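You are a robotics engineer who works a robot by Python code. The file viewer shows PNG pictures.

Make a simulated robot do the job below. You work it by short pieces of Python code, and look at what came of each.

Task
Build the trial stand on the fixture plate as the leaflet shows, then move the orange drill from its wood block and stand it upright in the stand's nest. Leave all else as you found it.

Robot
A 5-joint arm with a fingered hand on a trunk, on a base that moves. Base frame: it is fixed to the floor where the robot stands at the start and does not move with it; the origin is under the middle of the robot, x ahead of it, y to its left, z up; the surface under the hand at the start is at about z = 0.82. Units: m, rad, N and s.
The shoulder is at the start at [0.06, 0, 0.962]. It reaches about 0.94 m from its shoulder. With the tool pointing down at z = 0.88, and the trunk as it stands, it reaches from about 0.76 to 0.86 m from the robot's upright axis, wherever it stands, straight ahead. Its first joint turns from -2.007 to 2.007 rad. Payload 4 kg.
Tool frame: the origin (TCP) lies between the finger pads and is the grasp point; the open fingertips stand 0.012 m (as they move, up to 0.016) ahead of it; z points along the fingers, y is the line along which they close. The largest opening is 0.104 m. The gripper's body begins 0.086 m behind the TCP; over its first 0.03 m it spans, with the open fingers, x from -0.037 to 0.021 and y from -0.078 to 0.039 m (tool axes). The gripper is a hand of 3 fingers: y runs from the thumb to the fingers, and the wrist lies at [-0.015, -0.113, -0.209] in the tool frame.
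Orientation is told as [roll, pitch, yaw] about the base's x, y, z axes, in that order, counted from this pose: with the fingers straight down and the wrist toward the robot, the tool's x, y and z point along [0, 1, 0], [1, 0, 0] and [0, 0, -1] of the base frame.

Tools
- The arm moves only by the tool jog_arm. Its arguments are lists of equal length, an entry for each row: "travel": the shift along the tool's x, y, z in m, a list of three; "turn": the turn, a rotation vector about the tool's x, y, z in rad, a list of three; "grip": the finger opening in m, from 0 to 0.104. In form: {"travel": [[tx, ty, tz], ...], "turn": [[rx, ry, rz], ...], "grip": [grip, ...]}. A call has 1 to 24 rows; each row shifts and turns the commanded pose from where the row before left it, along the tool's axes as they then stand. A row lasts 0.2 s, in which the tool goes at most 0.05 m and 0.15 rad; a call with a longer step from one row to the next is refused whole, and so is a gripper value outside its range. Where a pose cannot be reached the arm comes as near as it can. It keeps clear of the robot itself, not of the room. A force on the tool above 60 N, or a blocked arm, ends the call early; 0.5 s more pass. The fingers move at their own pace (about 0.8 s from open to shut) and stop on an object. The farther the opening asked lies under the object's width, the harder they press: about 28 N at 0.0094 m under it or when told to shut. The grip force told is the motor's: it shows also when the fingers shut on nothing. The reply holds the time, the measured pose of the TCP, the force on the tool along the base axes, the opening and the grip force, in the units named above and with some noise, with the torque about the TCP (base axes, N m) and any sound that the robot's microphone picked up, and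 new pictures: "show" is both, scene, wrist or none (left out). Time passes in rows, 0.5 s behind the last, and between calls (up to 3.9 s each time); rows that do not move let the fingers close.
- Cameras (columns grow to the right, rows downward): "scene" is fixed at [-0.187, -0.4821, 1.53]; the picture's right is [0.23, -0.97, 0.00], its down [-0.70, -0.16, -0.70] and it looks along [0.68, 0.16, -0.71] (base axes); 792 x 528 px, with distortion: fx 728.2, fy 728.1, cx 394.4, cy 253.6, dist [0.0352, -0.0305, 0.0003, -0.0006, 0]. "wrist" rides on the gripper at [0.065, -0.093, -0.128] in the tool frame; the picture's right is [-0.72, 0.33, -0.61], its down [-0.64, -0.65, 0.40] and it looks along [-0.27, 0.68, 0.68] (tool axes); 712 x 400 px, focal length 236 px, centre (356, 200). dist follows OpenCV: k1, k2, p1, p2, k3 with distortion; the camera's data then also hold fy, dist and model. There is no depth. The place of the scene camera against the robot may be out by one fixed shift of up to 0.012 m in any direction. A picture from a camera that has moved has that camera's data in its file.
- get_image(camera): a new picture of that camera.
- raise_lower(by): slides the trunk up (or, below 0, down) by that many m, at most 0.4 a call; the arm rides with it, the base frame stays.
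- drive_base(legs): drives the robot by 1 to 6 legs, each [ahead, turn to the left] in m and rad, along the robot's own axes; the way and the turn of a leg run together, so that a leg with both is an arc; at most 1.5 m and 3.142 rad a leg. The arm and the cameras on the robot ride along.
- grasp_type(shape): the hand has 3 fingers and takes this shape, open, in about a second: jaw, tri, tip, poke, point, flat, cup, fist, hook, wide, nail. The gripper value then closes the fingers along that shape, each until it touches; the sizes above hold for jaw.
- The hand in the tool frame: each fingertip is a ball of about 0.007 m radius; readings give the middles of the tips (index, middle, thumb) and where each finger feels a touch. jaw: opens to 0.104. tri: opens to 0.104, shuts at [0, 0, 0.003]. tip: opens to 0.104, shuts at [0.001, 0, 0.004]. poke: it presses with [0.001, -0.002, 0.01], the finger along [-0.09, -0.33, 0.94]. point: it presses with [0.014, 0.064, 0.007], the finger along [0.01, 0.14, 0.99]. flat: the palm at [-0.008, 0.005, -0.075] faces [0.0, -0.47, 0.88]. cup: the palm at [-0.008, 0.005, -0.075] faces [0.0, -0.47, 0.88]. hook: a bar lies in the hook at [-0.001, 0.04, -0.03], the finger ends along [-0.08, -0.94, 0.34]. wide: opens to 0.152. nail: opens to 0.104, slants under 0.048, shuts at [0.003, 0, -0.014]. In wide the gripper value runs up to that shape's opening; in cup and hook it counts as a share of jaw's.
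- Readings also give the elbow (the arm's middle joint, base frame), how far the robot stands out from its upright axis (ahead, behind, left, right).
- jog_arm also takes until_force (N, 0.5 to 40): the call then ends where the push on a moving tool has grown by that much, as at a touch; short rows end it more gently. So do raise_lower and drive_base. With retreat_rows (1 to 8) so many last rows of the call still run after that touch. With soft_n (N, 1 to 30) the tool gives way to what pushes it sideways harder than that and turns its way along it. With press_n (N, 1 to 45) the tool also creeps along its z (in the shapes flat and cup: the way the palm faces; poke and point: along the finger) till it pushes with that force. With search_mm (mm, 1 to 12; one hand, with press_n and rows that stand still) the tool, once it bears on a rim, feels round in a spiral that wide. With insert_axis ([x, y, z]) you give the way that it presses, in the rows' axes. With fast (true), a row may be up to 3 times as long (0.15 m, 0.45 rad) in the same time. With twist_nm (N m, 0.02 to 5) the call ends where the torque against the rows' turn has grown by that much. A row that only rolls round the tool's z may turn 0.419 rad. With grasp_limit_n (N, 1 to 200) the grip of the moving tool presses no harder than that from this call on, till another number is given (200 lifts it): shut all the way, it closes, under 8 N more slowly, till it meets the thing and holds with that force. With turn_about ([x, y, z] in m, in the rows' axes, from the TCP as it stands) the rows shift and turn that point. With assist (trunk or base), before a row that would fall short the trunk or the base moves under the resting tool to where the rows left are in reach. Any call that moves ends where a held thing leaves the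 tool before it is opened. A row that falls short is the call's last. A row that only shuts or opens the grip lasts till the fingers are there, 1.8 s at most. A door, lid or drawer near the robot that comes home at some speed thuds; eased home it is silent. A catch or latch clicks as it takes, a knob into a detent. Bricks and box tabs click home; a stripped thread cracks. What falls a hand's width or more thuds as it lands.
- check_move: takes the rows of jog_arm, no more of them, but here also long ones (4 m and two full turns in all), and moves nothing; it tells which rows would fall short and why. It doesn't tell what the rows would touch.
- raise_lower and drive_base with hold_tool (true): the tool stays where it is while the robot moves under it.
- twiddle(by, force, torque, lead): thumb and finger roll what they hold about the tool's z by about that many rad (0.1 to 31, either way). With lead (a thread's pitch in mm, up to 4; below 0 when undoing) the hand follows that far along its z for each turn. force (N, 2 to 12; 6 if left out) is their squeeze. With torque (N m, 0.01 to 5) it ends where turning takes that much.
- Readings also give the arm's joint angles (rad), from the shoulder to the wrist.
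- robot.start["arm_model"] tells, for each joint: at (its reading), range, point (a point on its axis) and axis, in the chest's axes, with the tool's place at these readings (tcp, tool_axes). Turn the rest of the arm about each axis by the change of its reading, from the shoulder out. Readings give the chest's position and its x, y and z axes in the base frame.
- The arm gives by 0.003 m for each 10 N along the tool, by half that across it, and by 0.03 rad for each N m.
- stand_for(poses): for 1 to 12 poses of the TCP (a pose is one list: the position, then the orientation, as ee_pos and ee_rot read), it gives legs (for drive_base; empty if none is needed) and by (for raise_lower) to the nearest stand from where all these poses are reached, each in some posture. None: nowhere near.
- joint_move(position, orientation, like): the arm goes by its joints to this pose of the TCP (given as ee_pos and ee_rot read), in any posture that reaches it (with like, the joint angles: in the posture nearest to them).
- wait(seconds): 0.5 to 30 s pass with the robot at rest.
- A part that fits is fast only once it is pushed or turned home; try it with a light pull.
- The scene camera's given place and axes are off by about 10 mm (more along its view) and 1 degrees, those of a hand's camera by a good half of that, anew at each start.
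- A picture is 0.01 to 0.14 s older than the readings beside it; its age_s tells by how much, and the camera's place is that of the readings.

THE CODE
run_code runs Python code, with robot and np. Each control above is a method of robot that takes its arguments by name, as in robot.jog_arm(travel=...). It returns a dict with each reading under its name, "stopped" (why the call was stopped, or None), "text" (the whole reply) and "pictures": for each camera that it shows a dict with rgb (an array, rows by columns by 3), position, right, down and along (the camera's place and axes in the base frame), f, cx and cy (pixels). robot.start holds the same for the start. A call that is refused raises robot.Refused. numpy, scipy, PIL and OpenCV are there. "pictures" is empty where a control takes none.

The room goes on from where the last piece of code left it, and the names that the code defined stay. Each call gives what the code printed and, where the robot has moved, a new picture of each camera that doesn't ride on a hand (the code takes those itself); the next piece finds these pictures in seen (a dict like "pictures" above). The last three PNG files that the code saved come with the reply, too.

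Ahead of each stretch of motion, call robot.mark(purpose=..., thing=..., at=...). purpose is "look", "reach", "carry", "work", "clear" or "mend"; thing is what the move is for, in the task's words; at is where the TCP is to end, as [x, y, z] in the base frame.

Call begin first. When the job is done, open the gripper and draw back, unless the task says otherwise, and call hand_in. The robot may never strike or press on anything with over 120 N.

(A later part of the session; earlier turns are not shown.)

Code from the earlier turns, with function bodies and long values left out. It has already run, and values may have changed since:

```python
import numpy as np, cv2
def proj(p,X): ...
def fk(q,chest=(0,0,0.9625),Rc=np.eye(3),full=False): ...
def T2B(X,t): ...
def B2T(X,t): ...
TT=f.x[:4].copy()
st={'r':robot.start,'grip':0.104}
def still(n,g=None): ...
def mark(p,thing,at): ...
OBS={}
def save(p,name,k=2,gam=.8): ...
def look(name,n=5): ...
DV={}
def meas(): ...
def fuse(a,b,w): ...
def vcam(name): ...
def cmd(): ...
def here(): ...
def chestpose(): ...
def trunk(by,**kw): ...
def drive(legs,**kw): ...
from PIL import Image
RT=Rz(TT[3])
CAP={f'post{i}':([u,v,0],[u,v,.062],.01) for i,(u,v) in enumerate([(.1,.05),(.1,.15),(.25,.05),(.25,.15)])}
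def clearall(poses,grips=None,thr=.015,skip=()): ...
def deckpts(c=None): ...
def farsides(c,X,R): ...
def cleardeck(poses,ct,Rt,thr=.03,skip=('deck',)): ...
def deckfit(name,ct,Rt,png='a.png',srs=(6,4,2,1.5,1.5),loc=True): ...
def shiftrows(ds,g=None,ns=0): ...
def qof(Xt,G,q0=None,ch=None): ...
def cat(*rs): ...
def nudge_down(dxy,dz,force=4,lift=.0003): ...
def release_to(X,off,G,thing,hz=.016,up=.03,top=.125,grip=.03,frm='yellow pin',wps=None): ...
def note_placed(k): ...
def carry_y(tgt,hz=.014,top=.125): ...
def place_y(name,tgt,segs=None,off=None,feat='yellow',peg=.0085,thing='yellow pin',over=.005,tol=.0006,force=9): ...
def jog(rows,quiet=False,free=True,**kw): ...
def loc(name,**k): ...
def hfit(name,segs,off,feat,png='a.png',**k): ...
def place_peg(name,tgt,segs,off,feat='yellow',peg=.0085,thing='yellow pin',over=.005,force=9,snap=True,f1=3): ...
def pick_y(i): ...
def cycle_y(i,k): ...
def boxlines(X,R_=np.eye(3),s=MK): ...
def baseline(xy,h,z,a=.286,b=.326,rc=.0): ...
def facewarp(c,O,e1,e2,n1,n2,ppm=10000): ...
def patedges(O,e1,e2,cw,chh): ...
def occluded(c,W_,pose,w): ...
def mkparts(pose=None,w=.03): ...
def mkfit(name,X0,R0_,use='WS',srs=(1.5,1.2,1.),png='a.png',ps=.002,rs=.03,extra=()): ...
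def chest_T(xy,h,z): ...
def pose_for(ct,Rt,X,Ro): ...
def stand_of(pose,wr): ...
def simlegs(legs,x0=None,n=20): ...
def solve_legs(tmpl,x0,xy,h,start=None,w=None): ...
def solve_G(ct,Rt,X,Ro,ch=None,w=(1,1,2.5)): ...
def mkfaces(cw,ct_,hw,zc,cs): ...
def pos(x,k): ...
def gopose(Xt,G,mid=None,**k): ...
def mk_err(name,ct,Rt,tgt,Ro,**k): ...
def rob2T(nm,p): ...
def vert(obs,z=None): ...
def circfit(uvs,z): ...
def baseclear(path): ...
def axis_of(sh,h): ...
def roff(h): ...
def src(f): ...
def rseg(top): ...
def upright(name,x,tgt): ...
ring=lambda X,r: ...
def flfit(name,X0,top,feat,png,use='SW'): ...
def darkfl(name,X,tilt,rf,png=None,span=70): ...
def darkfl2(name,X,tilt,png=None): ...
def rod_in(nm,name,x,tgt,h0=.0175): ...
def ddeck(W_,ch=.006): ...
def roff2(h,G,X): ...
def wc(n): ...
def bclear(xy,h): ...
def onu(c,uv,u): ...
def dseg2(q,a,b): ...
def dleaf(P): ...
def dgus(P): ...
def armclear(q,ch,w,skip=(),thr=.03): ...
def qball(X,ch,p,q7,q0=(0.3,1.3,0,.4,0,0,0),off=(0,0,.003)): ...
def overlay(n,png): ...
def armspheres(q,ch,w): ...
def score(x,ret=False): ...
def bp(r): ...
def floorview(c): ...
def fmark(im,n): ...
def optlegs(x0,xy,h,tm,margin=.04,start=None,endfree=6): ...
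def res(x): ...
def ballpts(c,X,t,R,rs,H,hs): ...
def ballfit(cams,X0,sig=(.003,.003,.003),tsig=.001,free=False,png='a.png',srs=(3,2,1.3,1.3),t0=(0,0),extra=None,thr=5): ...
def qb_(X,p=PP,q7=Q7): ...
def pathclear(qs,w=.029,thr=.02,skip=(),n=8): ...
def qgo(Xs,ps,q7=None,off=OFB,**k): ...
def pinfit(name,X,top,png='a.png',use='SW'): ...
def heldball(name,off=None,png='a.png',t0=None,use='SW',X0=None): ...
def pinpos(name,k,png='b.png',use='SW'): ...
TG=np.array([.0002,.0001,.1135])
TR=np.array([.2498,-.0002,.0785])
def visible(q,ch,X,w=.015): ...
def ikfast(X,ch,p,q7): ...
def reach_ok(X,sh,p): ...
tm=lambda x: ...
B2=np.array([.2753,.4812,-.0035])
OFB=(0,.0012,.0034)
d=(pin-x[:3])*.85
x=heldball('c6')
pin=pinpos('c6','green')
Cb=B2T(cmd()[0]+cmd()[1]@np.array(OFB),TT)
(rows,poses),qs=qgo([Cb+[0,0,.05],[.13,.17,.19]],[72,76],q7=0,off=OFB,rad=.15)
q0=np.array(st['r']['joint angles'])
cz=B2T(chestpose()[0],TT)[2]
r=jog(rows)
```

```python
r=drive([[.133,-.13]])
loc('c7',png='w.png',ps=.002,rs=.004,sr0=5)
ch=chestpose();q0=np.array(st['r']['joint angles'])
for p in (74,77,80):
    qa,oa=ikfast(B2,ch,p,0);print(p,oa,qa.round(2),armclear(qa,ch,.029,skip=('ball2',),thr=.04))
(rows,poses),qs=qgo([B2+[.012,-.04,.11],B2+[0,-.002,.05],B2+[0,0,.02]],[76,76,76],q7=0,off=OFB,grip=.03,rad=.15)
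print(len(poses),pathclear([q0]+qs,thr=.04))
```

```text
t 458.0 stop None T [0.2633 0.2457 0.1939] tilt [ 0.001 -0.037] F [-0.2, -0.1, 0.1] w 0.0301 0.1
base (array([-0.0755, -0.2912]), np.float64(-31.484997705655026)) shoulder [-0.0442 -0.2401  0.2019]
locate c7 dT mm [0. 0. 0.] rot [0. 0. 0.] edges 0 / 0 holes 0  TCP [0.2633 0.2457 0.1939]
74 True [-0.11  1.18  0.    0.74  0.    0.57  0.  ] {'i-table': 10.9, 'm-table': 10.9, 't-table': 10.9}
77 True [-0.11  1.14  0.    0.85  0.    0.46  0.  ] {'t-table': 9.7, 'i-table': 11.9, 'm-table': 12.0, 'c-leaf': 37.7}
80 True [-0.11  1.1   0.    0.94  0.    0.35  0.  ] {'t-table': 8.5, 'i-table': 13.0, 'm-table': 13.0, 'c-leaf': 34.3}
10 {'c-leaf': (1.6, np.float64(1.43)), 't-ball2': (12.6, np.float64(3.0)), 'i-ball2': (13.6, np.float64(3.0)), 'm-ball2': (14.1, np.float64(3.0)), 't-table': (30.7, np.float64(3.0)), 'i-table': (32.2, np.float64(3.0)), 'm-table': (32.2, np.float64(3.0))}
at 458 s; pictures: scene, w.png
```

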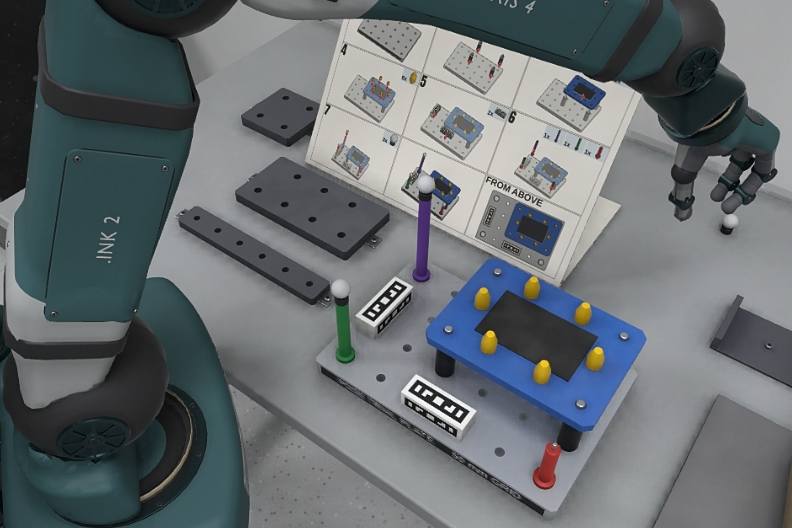

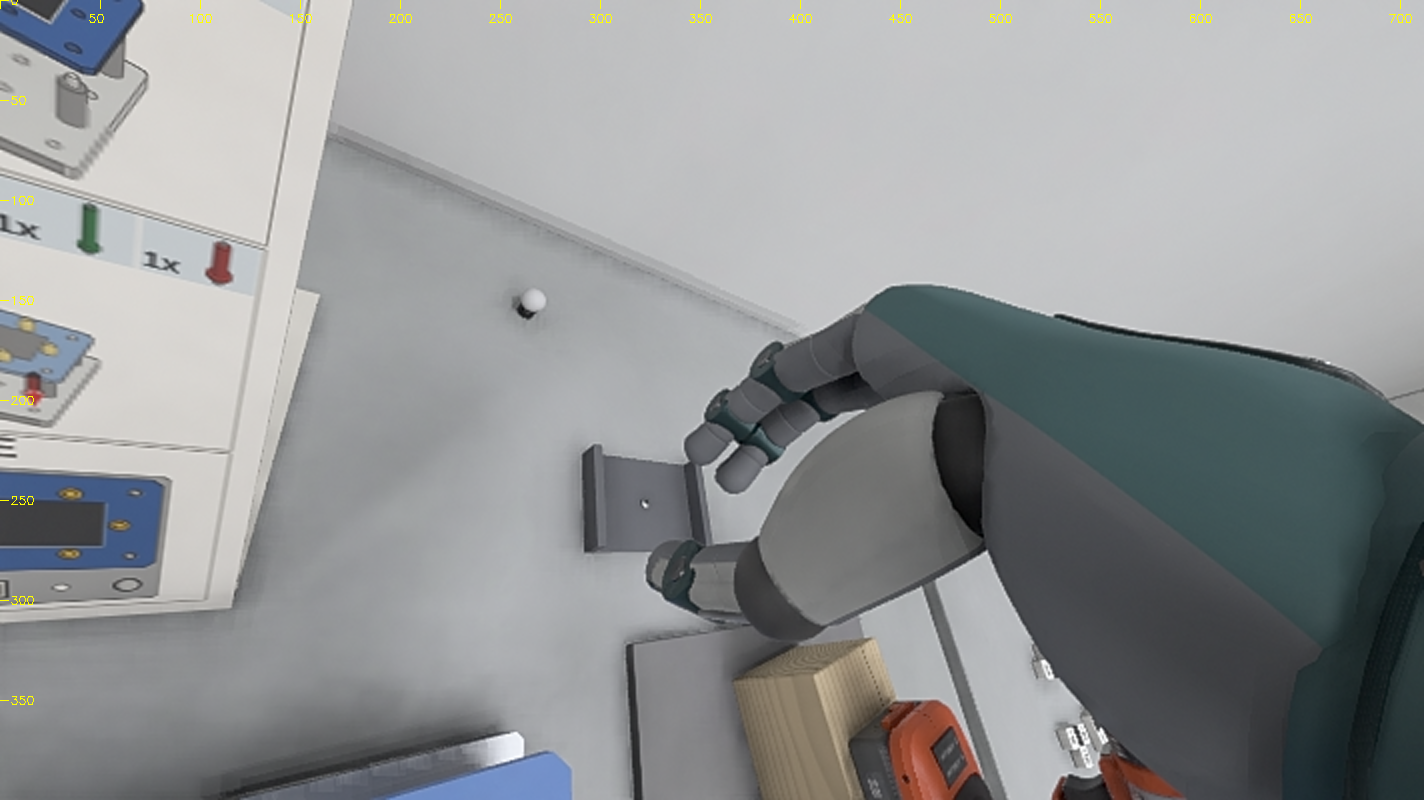

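```python
(rows,poses),qs=qgo([B2+[.04,-.06,.12],B2+[.024,-.004,.055],B2+[0,0,.019]],[76,76,76],q7=0,off=OFB,grip=.03,rad=.15)
pc=pathclear([q0]+qs,thr=.04);print(len(poses),pc,clearall(poses,rows['grip'],.03))
assert pc['c-leaf'][0]>15
r=jog(rows)
look('c8',4);DV['c8']=np.zeros(6);save(OBS['c8']['W'],'w.png')
x=ballfit([wc('c8')],B2-[0,0,.0185],sig=(.002,.002,.0007),srs=(4,2,1.3,1.3))
P,R=vcam('c8')[1];print('ball in tool',R.T@(T2B(x[:3]+[0,0,.0185],TT)-P))
```

```text
10 {'t-ball2': (11.9, np.float64(3.0)), 'i-ball2': (12.9, np.float64(3.0)), 'm-ball2': (13.4, np.float64(3.0)), 'c-leaf': (24.4, np.float64(1.57)), 't-table': (29.7, np.float64(3.0)), 'i-table': (31.2, np.float64(3.0)), 'm-table': (31.2, np.float64(3.0))} {'c-leaf': (24.2, 6), 'i-ball2': (12.8, 9), 'm-ball2': (12.9, 9), 't-ball2': (12.2, 9), 't-table': (29.2, 9)}
t 460.5 stop None T [0.275  0.4793 0.0189] tilt [ 0.001 -0.028] F [0.1, 0.3, 0.6] w 0.0301 0.1
    meas-plan [ 0.4 -1.1  0.1] [ 0.002  0.002 -0.001]
ball base mm [274.7 481.5 -21.4] tilt [-0. -0.] R rs H [ 9.75  7.29 18.5 ] sd [0.39 0.24 0.6 ] [0.001 0.001] n [68]
ball in tool [0.0012 0.0012 0.0218]
at 460 s; pictures: scene, w.png, a.png
```

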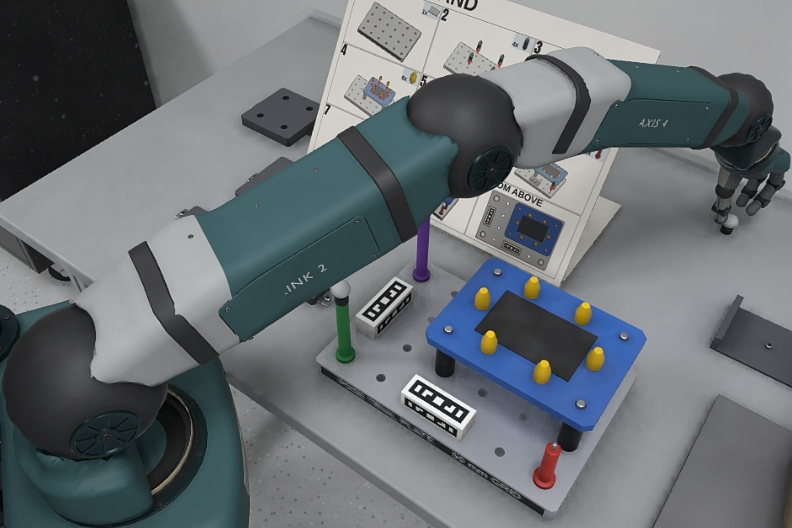

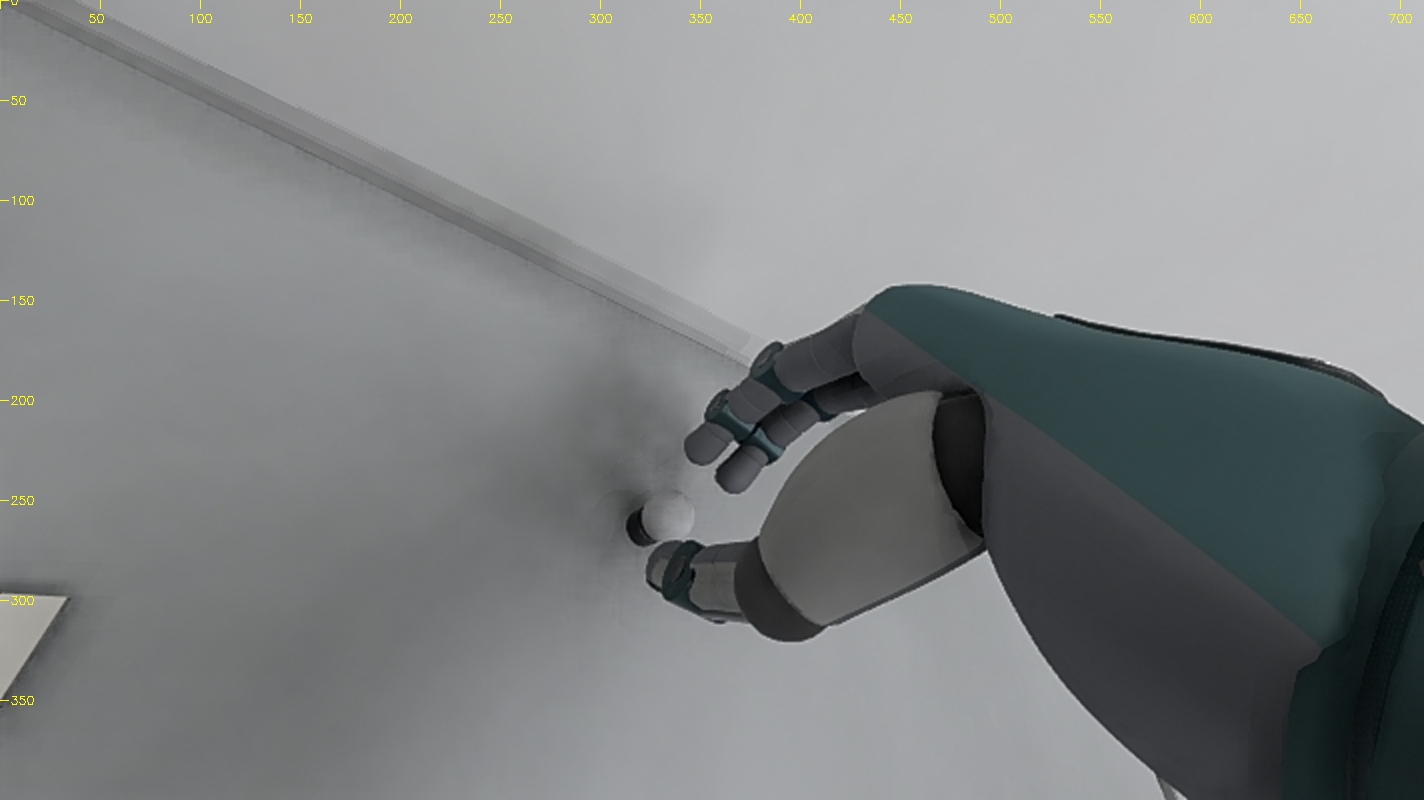

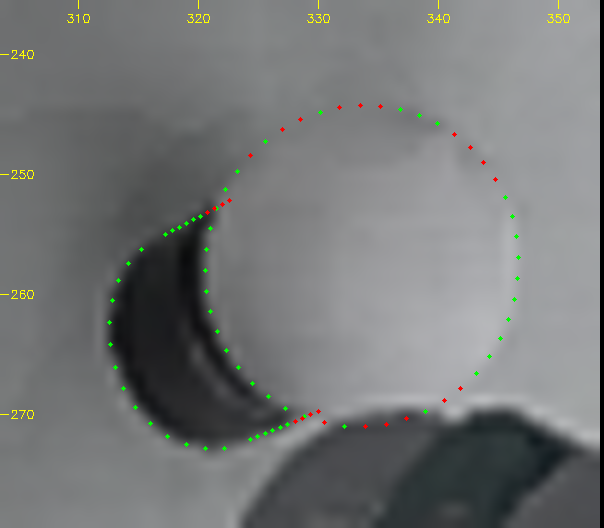

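```python
st['cmd']=fuse(cmd(),meas(),.6)
(rows,poses),qs=qgo([[.2752,.4816,-.004]],[76],q7=0,off=OFB,vmax=.01,ease=(1,1.5))
cl=still(3,.025);cl['grip']=[.026,.023,.020]
r=jog(cat(rows,cl,still(1,0.0)),free=False,grasp_limit_n=6)
look('c9',3);DV['c9']=np.zeros(6)
x=ballfit([wc('c9')],B2-[0,0,.0185],sig=(.001,.001,.0007),srs=(2,1.3,1.3),tsig=.05)
P,R=vcam('c9')[1];print('ball in tool',R.T@(T2B(x[:3]+[0,0,.0185],TT)-P))
CAP.pop('ball2')
(rows,poses),qs=qgo([B2+[.022,-.003,.05],B2+[.04,-.06,.115],[.30,.22,.15]],[76,76,76],q7=0,off=OFB,rad=.15)
q0=np.array(st['r']['joint angles']);print(len(poses),pathclear([q0]+qs,w=.015,thr=.04))
```

```text
t 463.2 stop None T [ 0.2746  0.4807 -0.0005] tilt [-0.    -0.034] F [-0.4, -0.2, 0.5] w 0.016 3.0
    mean force: [0.04, -0.14, 0.07]
    touch: [[0.0042, 0.0074, 0.0032], [-0.0067, 0.009, 0.0039], [-0.001, -0.0105, 0.0029]]
    meas-plan [-0.1  0.3  0.2] [0.001 0.001 0.001]
ball base mm [275.  479.9 -21.6] tilt [0.01  0.011] R rs H [ 9.73  7.22 18.51] sd [0.4  0.28 0.59] [0.017 0.016] n [56]
ball in tool [-0.0007 -0.0007  0.0026]
11 {'t-table': (9.8, np.float64(0.0)), 'i-table': (10.8, np.float64(0.0)), 'm-table': (10.8, np.float64(0.0)), 'c-leaf': (24.0, np.float64(1.43))}
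at 463 s; pictures: scene, a.png
```

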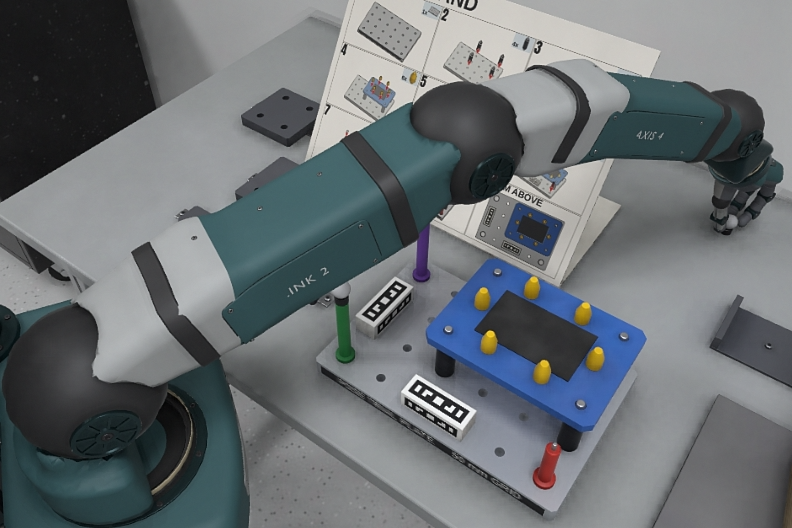

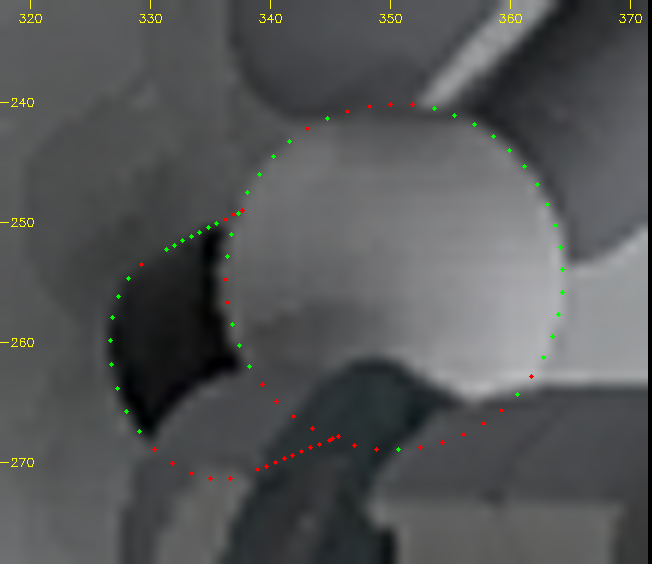

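```python
mark('carry','ball for the red rod',TR+[0,0,.0035])
(rows,poses),qs=qgo([B2+[.022,-.003,.05],B2+[.04,-.06,.115],[.275,.085,.15]],[76,76,76],q7=0,off=OFB,rad=.15)
print(len(poses),pathclear([q0]+qs,w=.015,thr=.04),qs[-1])
r=jog(rows,grasp_limit_n=8)
loc('e0',png='w.png',ps=.002,rs=.004,sr0=5)
r=trunk(.31,hold_tool=True);print(r['text'])
loc('e1',png='a.png',ps=.002,rs=.004,sr0=5)
```

```text
14 {'t-table': (9.8, np.float64(0.0)), 'i-table': (10.8, np.float64(0.0)), 'm-table': (10.8, np.float64(0.0)), 'c-leaf': (24.0, np.float64(1.43))} [ 0.261  -0.0279  0.      2.2448  0.      0.2441  0.    ]
t 466.5 stop None T [0.2741 0.0841 0.1518] tilt [ 0.    -0.038] F [0.5, 0.2, 0.7] w 0.0134 5.7
    touch: [[0.0054, 0.0076, 0.0039], [-0.0058, 0.0108, 0.0037], [-0.0016, -0.0087, 0.0025]]
    meas-plan [ 0.1  0.1 -1.9] [-0.002 -0.001  0.002]
locate e0 dT mm [-0.7 -0.4 -0.2] rot [-0.0006  0.0004 -0.0037] edges 160 / 168 holes 0  TCP [0.2735 0.0837 0.1515]
t 471.5 stop None T [0.2742 0.0837 0.1506] tilt [ 0.001 -0.039] F [0.1, 0.3, 1.2] w 0.0121 5.7
    touch: [[0.0039, 0.0097, 0.0034], [-0.0061, 0.01, 0.004], [0.0001, -0.0086, 0.0026]]
time_s: 471.5
ee_pos: [0.2495, -0.5902, 0.9939]
ee_rot: [0.001, -0.039, -1.203]
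wrist_force: [0.1, 0.3, 1.2]
ft_torque: [-0.01, 0.01, 0.01]
gripper_width: 0.0121
grip_force: 5.7
shape: tri
fingertips: [[0.0075, 0.0135, 0.0037], [-0.009, 0.0137, 0.0041], [0.0005, -0.015, 0.0034]]
touch: [[0.0039, 0.0097, 0.0034], [-0.0061, 0.01, 0.004], [0.0001, -0.0086, 0.0026]]
joint angles: [0.26, 0.841, 0.0, 2.25, 0.0, -0.635, 0.0]
elbow: [0.1691, -0.4307, 1.5527]
trunk travel left (down, up): [-0.868, 0.122]
robot x, y, heading: [0.0393, -0.1218, -0.945]
stands out: [0.553, 0.286, 0.326, 0.326]
chest position: [0.0384, -0.1234, 1.3525]
chest axes: [[0.5858, -0.8105, -0.0001], [0.8105, 0.5858, 0.0], [0.0001, -0.0001, 1.0]]
locate e1 dT mm [-0.3 -0.4  0.4] rot [-0.0001  0.0004 -0.0044] edges 155 / 166 holes 0  TCP [0.2739 0.0833 0.151 ]
at 472 s; pictures: scene, w.png, a.png
```

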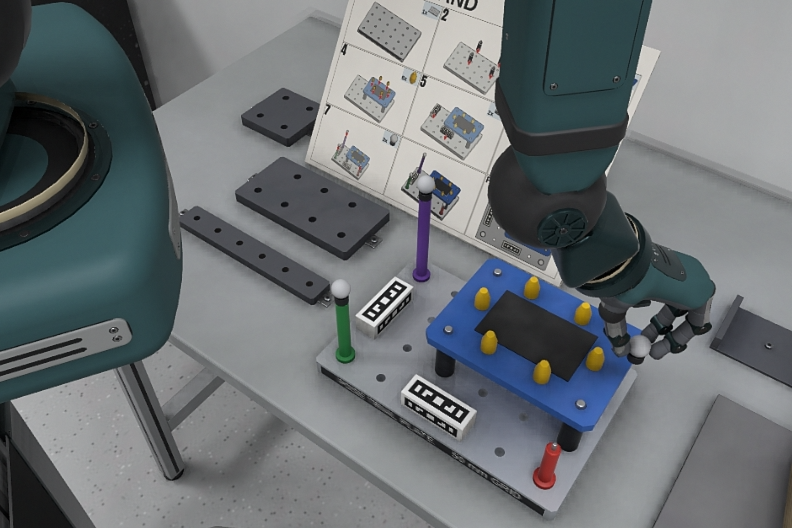

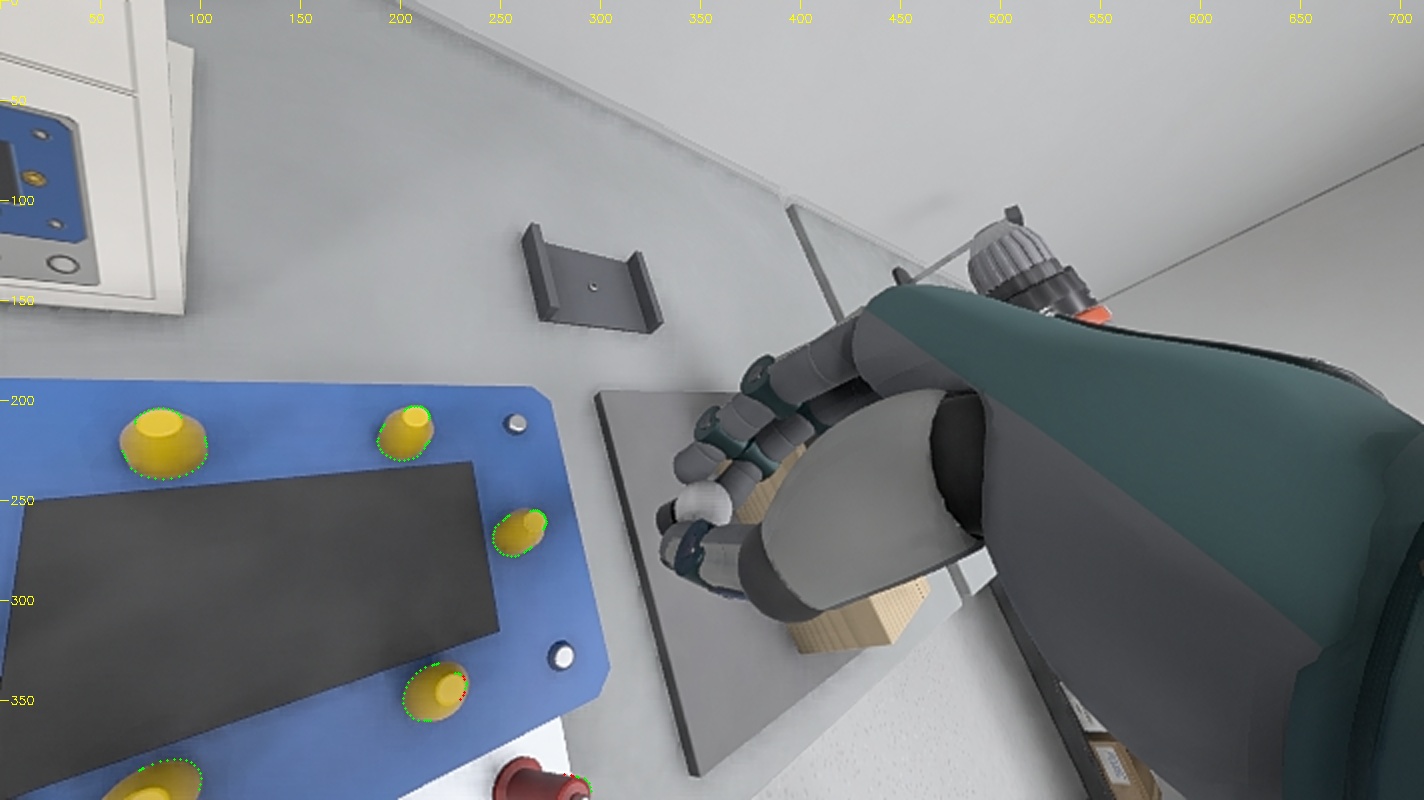

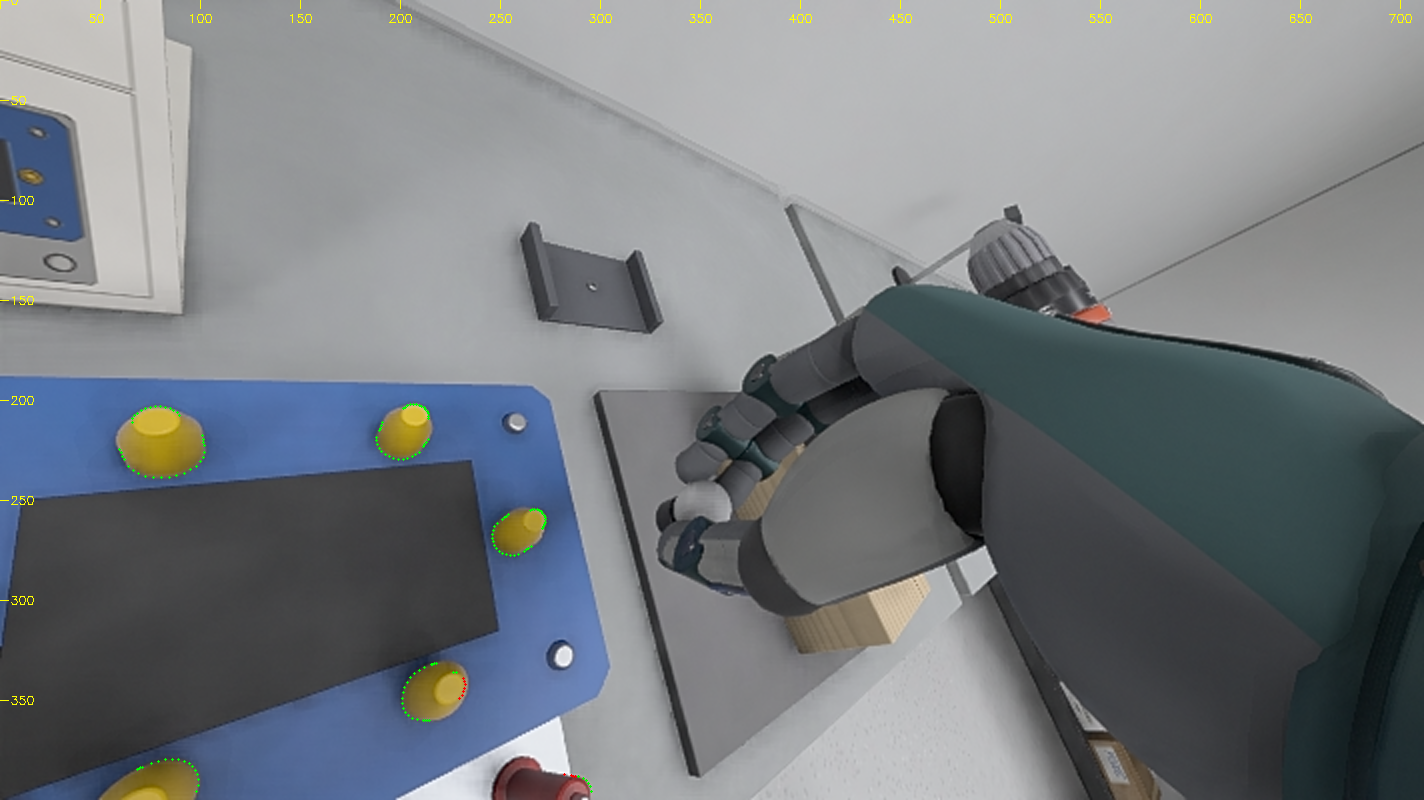

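```python
R3=OBS['c9']['R'];HB=dict(c=np.array([-.0004,.0005,.003]),ax=R3.T@RT@np.array([0.01,0.01,1.]))
x=heldball('e1',png='b.png')
q0=np.array(st['r']['joint angles']);ch=chestpose()
(rows,poses),qs=qgo([TR+[.002,.004,.055],TR+[0,0,.016]],[76,76],q7=0,off=HB['c'],rad=.1,vmax=.03)
print(len(poses),pathclear([q0]+qs,w=.015,thr=.03),qs[-1])
r=jog(rows)
loc('e2',png='w.png');x=heldball('e2');pin=pinpos('e2','red');print('to go',((pin-x[:3])*1000).round(1))
```

```text
ball base mm [275.8  84.  129.6] tilt [-0.026 -0.058] R rs H [ 9.75  7.3  18.52] sd [0.12 0.12 0.13] [0.009 0.009] n [70, 56]
in tool [-0.0013  0.0007  0.0029] [-0.0238 -0.0191 -0.9995]
6 {'i-deck': (16.7, np.float64(2.0)), 't-red': (20.0, np.float64(2.0)), 'm-red': (21.7, np.float64(2.0)), 'i-red': (22.3, np.float64(2.0)), 'm-deck': (26.4, np.float64(2.0)), 'i-post2': (29.3, np.float64(2.0))} [ 0.3719  1.0184  0.      2.3671  0.     -0.9245  0.    ]
t 473.2 stop None T [0.2486 0.     0.0977] tilt [-0.001 -0.034] F [-0.4, -0.1, 0.5] w 0.0121 5.9
    touch: [[0.0052, 0.0086, 0.0049], [-0.0068, 0.0097, 0.0039], [-0.0002, -0.0084, 0.0034]]
    meas-plan [ 0.3 -0.4  0.4] [-0.001  0.001  0.001]
locate e2 dT mm [-1.  -0.1  0.5] rot [-0.0014 -0.0002 -0.0019] edges 232 / 240 holes 1 0.41 TCP [ 0.2476 -0.0001  0.0982]
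ball base mm [249.6   0.4  76.5] tilt [-0.015 -0.038] R rs H [ 9.75  7.2  18.51] sd [0.18 0.12 0.13] [0.012 0.009] n [56, 54]
in tool [-0.0012  0.0011  0.0032] [-0.0225  0.001  -0.9997]
red pin top mm [249.8  -0.2  68. ] tilt [-0.002  0.   ] sd [0.14 0.12]
to go [ 0.2 -0.6 -8.5]
at 473 s; pictures: scene, w.png, a.png, b.png
```

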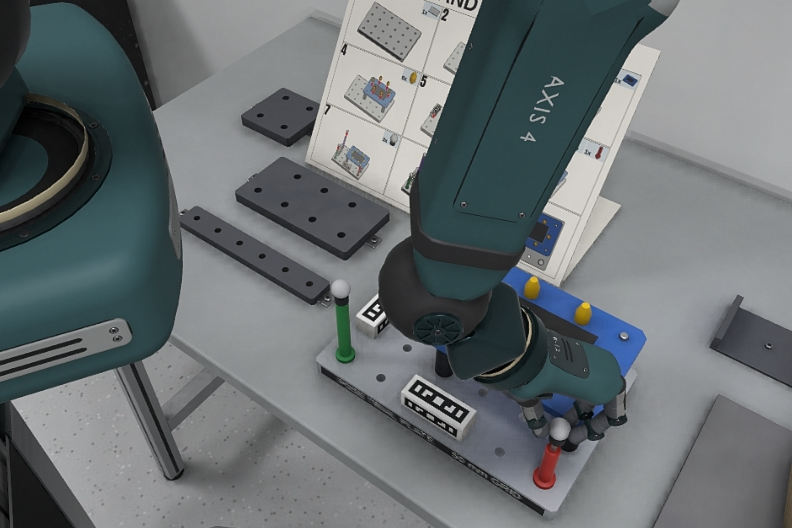

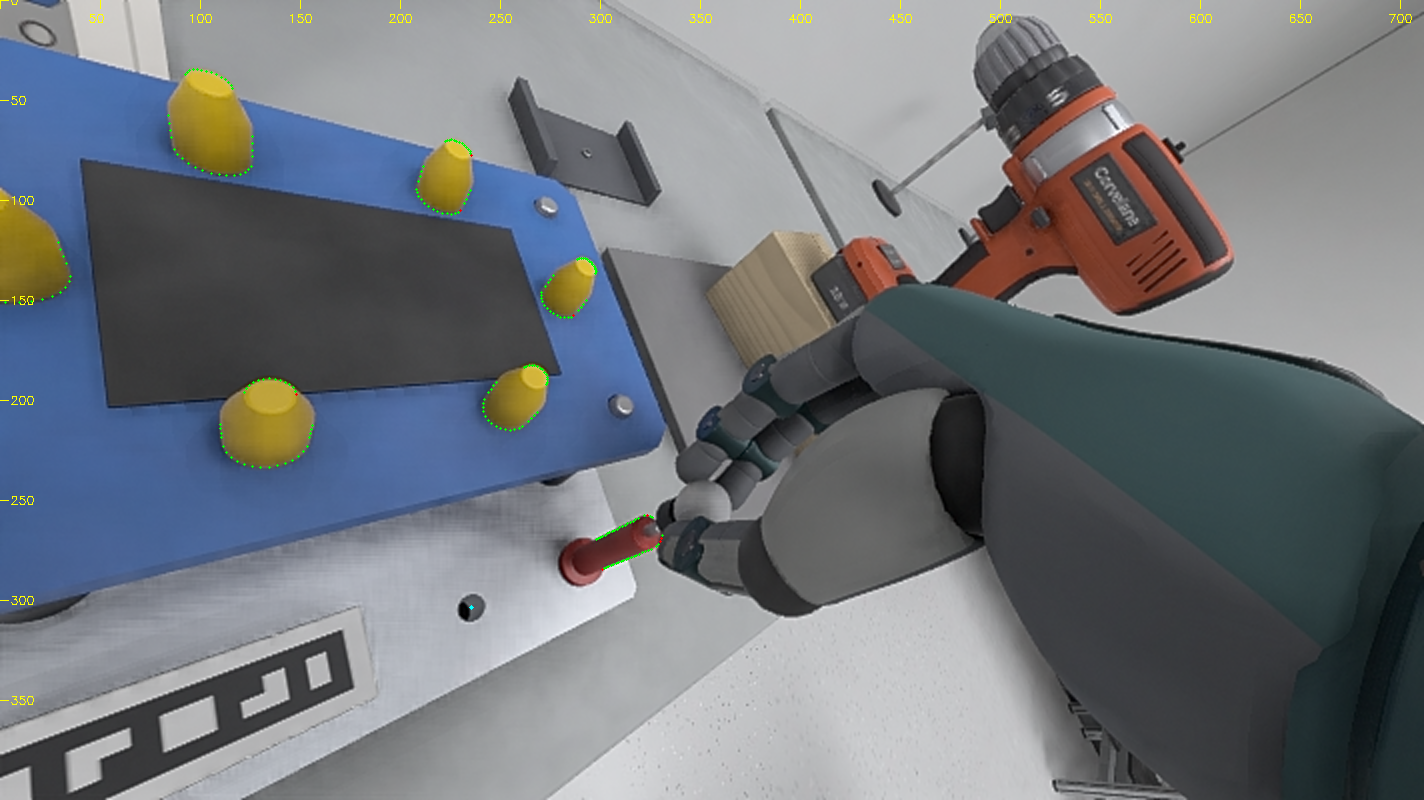

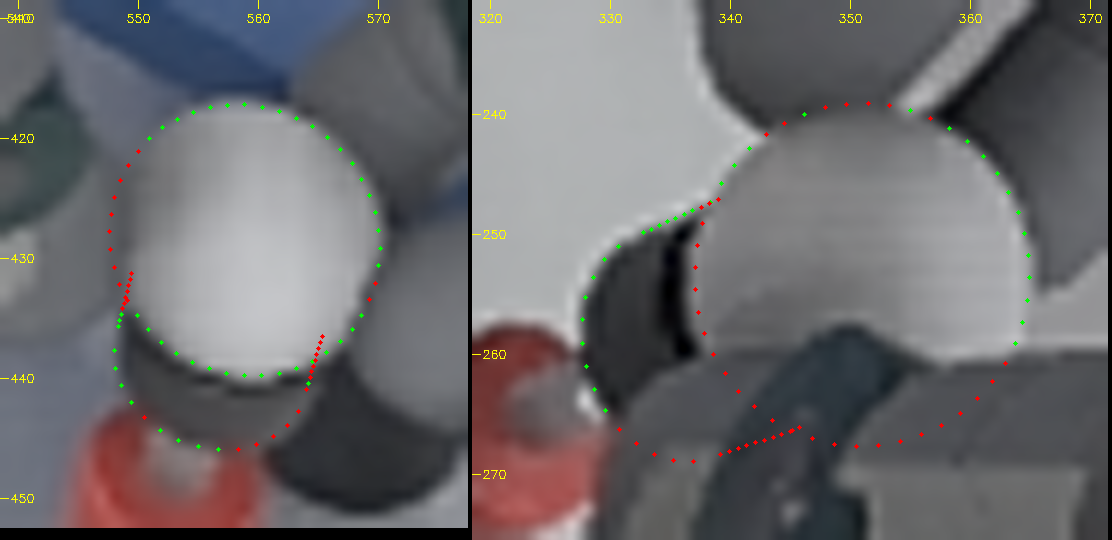

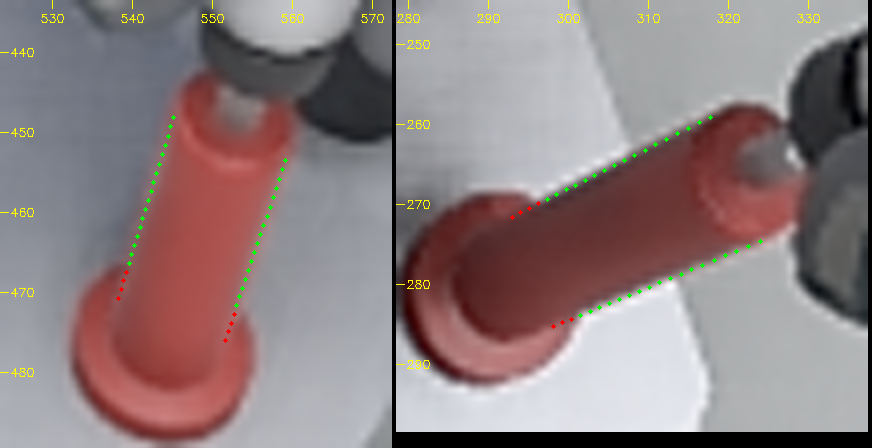

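```python
print(st['r']['time_s'],here())
loc('e2');x=heldball('e2',png=None);pin=pinpos('e2','red',png=None);d=pin-x[:3];print('to go',(d*1000).round(1))
assert np.linalg.norm(d[:2])<.002 and -.012<d[2]<-.005
r=jog(shiftrows([[d[0],d[1],-.003],[d[0],d[1],d[2]+.002]]))
loc('e3');x=heldball('e3');pin=pinpos('e3','red');print('to go',((pin-x[:3])*1000).round(1))
```

```text
473.2 [ 0.2476 -0.0001  0.0982]
locate e2 dT mm [-0.1 -0.   0. ] rot [-0.0011  0.0002 -0.0004] edges 233 / 241 holes 1 0.36 TCP [ 0.2476 -0.0001  0.0983]
ball base mm [249.6   0.4  76.5] tilt [-0.012 -0.038] R rs H [ 9.75  7.18 18.51] sd [0.19 0.12 0.13] [0.012 0.009] n [56, 55]
in tool [-0.0012  0.0012  0.0033] [-0.0245  0.0039 -0.9997]
red pin top mm [249.8  -0.2  68. ] tilt [-0.001  0.   ] sd [0.14 0.12]
to go [ 0.2 -0.7 -8.5]
t 473.9 stop None T [ 0.2484 -0.0004  0.0916] tilt [-0.002 -0.035] F [0.4, 0.0, -0.4] w 0.014 5.7
    touch: [[0.0054, 0.0081, 0.0047], [-0.0063, 0.0096, 0.0044], [-0.0003, -0.0084, 0.0032]]
    meas-plan [ 1.   0.5 -0.3] [-0.001  0.001  0.003]
locate e3 dT mm [-0.4 -0.1  0.3] rot [-0.0008  0.0001 -0.0025] edges 223 / 229 holes 1 0.41 TCP [ 0.248  -0.0006  0.0918]
ball base mm [249.7  -0.7  70.4] tilt [0.014 0.021] R rs H [ 9.71  7.28 18.52] sd [0.25 0.14 0.15] [0.015 0.01 ] n [54, 53]
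in tool [-0.001   0.0017  0.003 ] [ 0.0065  0.0598 -0.9982]
red pin top mm [249.8  -0.2  68. ] tilt [-0.001  0.002] sd [0.14 0.12]
to go [ 0.   0.5 -2.4]
at 474 s; pictures: scene, a.png, b.png
```

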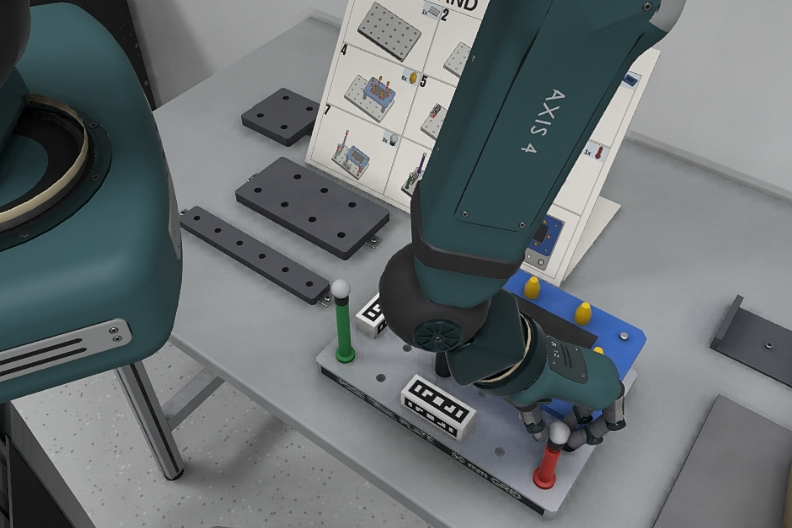

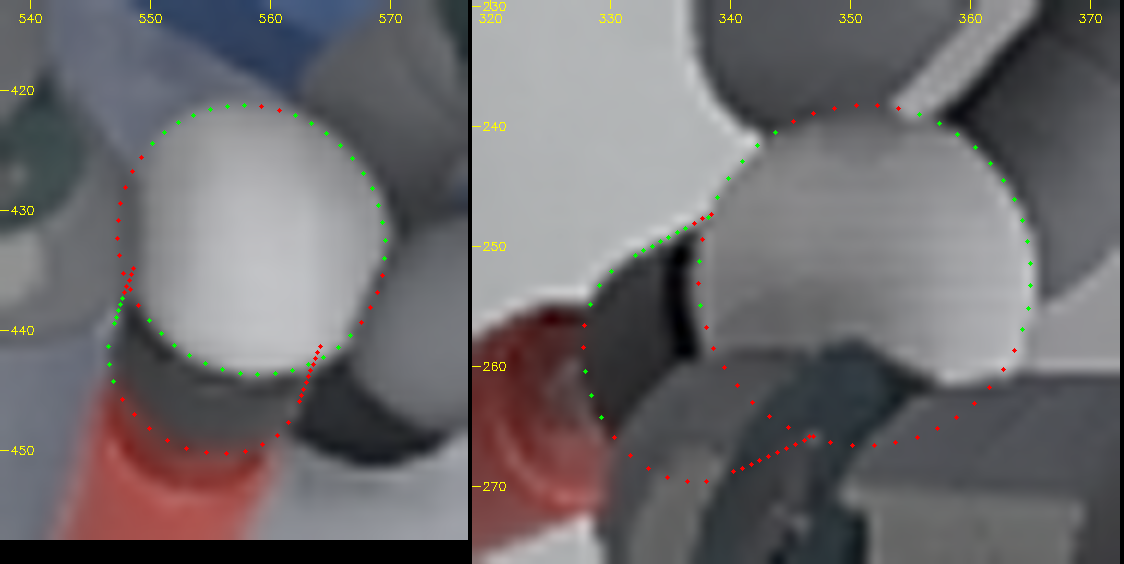

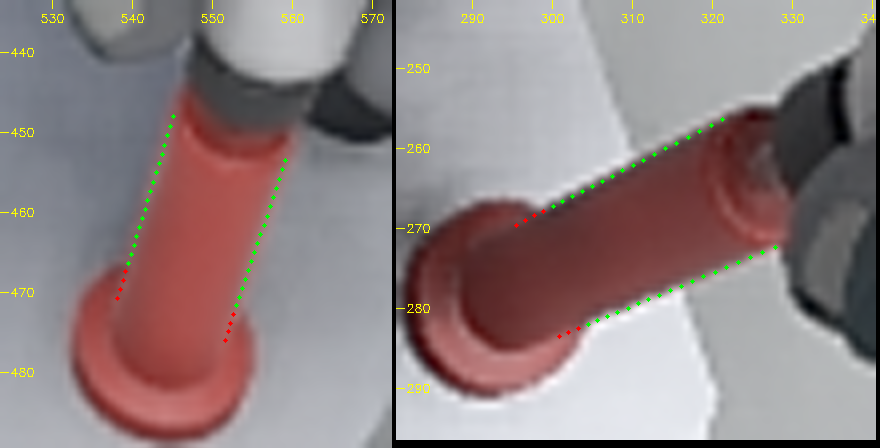

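```python
d=(pin-x[:3])*.6;mark('work','ball on the red rod',here()+[d[0],d[1],-.0104])
r=jog(shiftrows([[d[0],d[1],z] for z in (-.001,-.003,-.005,-.0075,-.010,-.0128)]),free=False,until_force=4)
print([l for l in r['text'].split('\n') if 'heard' in l])
loc('e4',apply=False);x=heldball('e4');pin=pinpos('e4','red');print('to go',((pin-x[:3])*1000).round(1))
```

```text
t 475.9 stop stopped in row 6: the force on the tool changed by as much as was asked; the commanded pose now lies on the row's line, as far along as the tool got T [0.2498 0.0007 0.0816] tilt [-0.001 -0.035] F [1.5, -0.1, 1.9] w 0.013 7.5
    touch: [[0.0057, 0.0089, 0.0041], [-0.0076, 0.0097, 0.0025], [-0.0011, -0.009, 0.0027]]
    heard: snap
    stopped in row 6: the force on the tool changed by as much as was asked; the commanded pose now lies on the row's line, as far along as the tool got
    meas-plan [1.8 1.  2.6] [-0.    -0.     0.002]
['heard: snap']
locate e4 dT mm [-1.4 -0.4  0.1] rot [-0.0008  0.0004 -0.0021] edges 215 / 222 holes 1 0.44 TCP [0.2484 0.0003 0.0818]
ball base mm [250.4  -0.   60.7] tilt [0.01 0.01] R rs H [ 9.7   7.3  18.51] sd [0.13 0.11 0.16] [0.01  0.008] n [65, 53]
in tool [-0.0015  0.0016  0.0026] [-0.0001  0.0502 -0.9987]
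red pin top mm [250.4  -0.3  68. ] tilt [ 0.003 -0.001] sd [0.19 0.15]
to go [-0.1 -0.2  7.3]
at 476 s; pictures: scene, a.png, b.png
```

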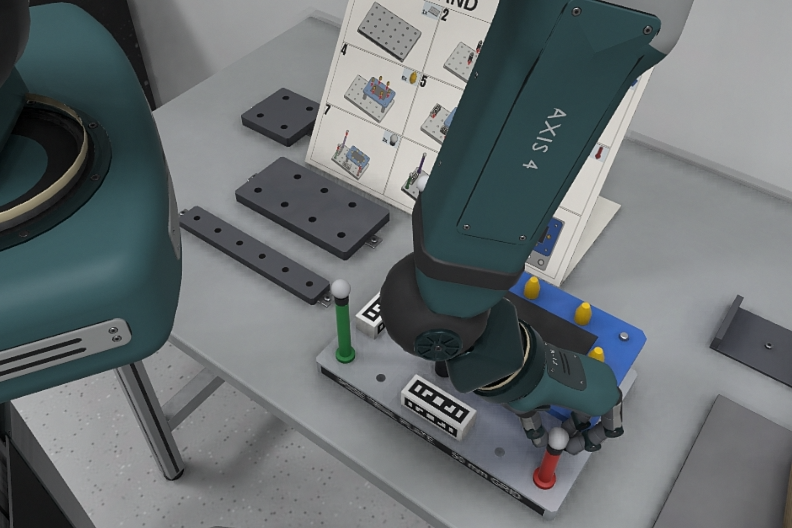

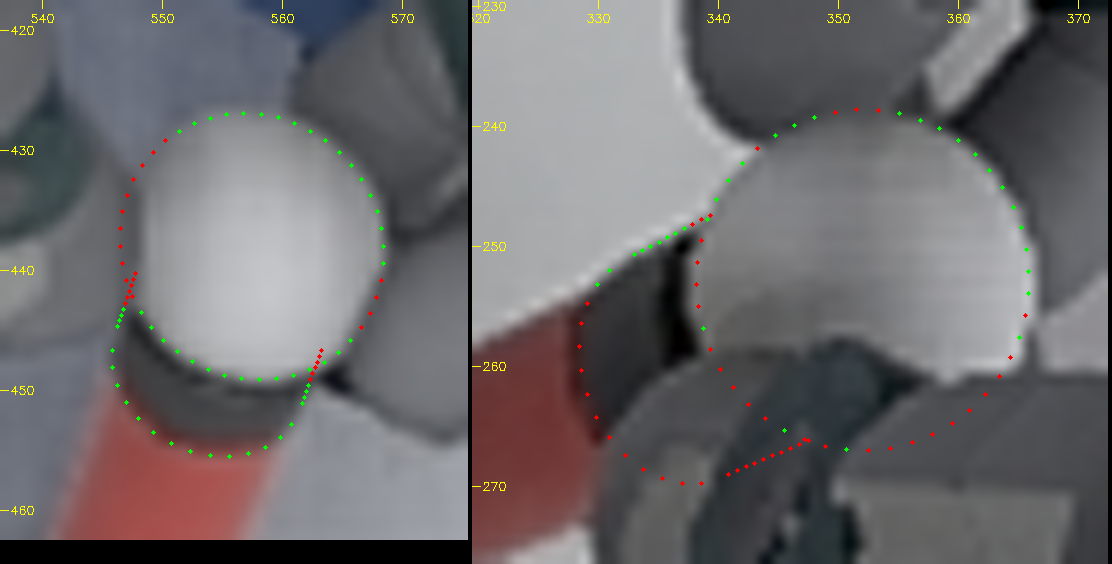

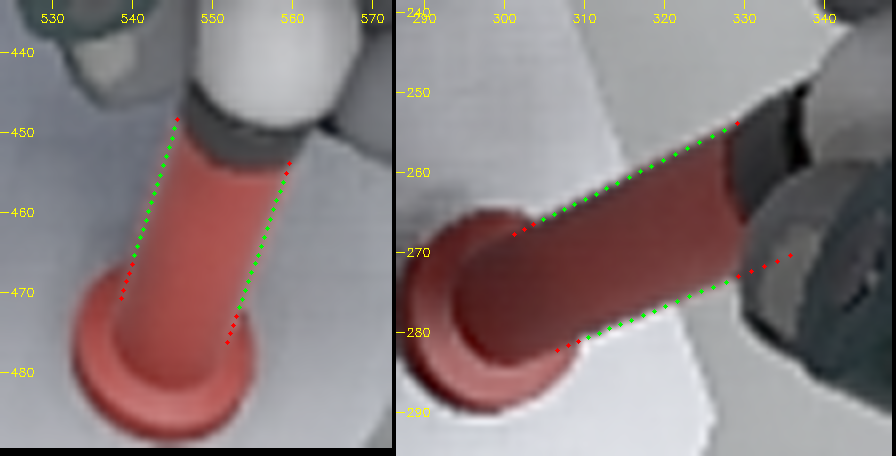

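```python
CAP['rball']=([.25,0,.065],[.25,0,.0785],.0097)
DC=np.array([.495,.085,.18])
def uprightview(c,X,size=.30,N=480):
    o=np.array(c['position']);d=X-o;L=np.linalg.norm(d);d/=L;e1=np.cross(d,[0,0,1]);e1/=np.linalg.norm(e1);e2=np.cross(e1,d)
    a=(np.arange(N)+.5)/N*size-size/2;A_,B_=np.meshgrid(a,-a);P_=(X+A_[...,None]*e1+B_[...,None]*e2).reshape(-1,3)
    uv=proj(c,P_);uv[(P_-o)@np.array(c['along'])<.01]=-9;uv=uv.reshape(N,N,2).astype(np.float32)
    return np.clip(cv2.remap(c['rgb'].astype(np.float32),uv[...,0],uv[...,1],cv2.INTER_CUBIC),0,255).astype(np.uint8)
cand=[];seenp=[]
for n in OBS:
    try: w=wc(n)
    except Exception: continue
    g=w['rgb'].astype(float);m=(g[...,0]>120)&(g[...,0]>1.7*g[...,1])&(g[...,1]>1.15*g[...,2])
    p=np.array(w['position']);d=DC-p
    if m.sum()>250 and all(np.linalg.norm(p-s)>.035 for s in seenp): seenp.append(p);cand.append((int(m.sum()*(d@d)*100)/100,n,p.round(2)))
print(cand)
cand.sort(key=lambda t:-t[0]);ims=[]
for s,n,p in cand[:15]:
    im=uprightview(wc(n),DC,N=360);cv2.putText(im,n+' '+str(p),(3,15),0,.5,(255,255,0),1);ims.append(im)
while len(ims)%5: ims.append(ims[0]*0)
Image.fromarray(np.vstack([np.hstack(ims[i:i+5]) for i in range(0,len(ims),5)])).save('a.png')
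```

```text
[(306.23, 'p3c', array([0.13, 0.04, 0.19])), (372.15, 'k11', array([-0.  , -0.06,  0.14])), (253.33, 'm7', array([ 0.3 , -0.12,  0.2 ])), (207.99, 'm8', array([ 0.19, -0.11,  0.2 ])), (49.7, 'y1bh0', array([0.11, 0.08, 0.22])), (242.63, 'b4', array([-0.09,  0.07,  0.19])), (370.73, 'b8', array([-0.26, -0.02,  0.26])), (382.22, 'a0', array([-0.46,  0.31,  0.19])), (299.97, 'a1', array([-0.46,  0.32,  0.15])), (518.02, 'a2', array([-0.59,  0.18,  0.33])), (265.04, 'a3', array([ 0.04, -0.03,  0.18])), (107.21, 'gr2', array([-0.11, -0.03,  0.2 ])), (667.32, 'rd3', array([ 0.13, -0.  ,  0.2 ])), (183.0, 'c0', array([-0.05,  0.02,  0.4 ])), (101.33, 'c7', array([0.16, 0.2 , 0.32]))]
at 476 s; pictures: a.png
```

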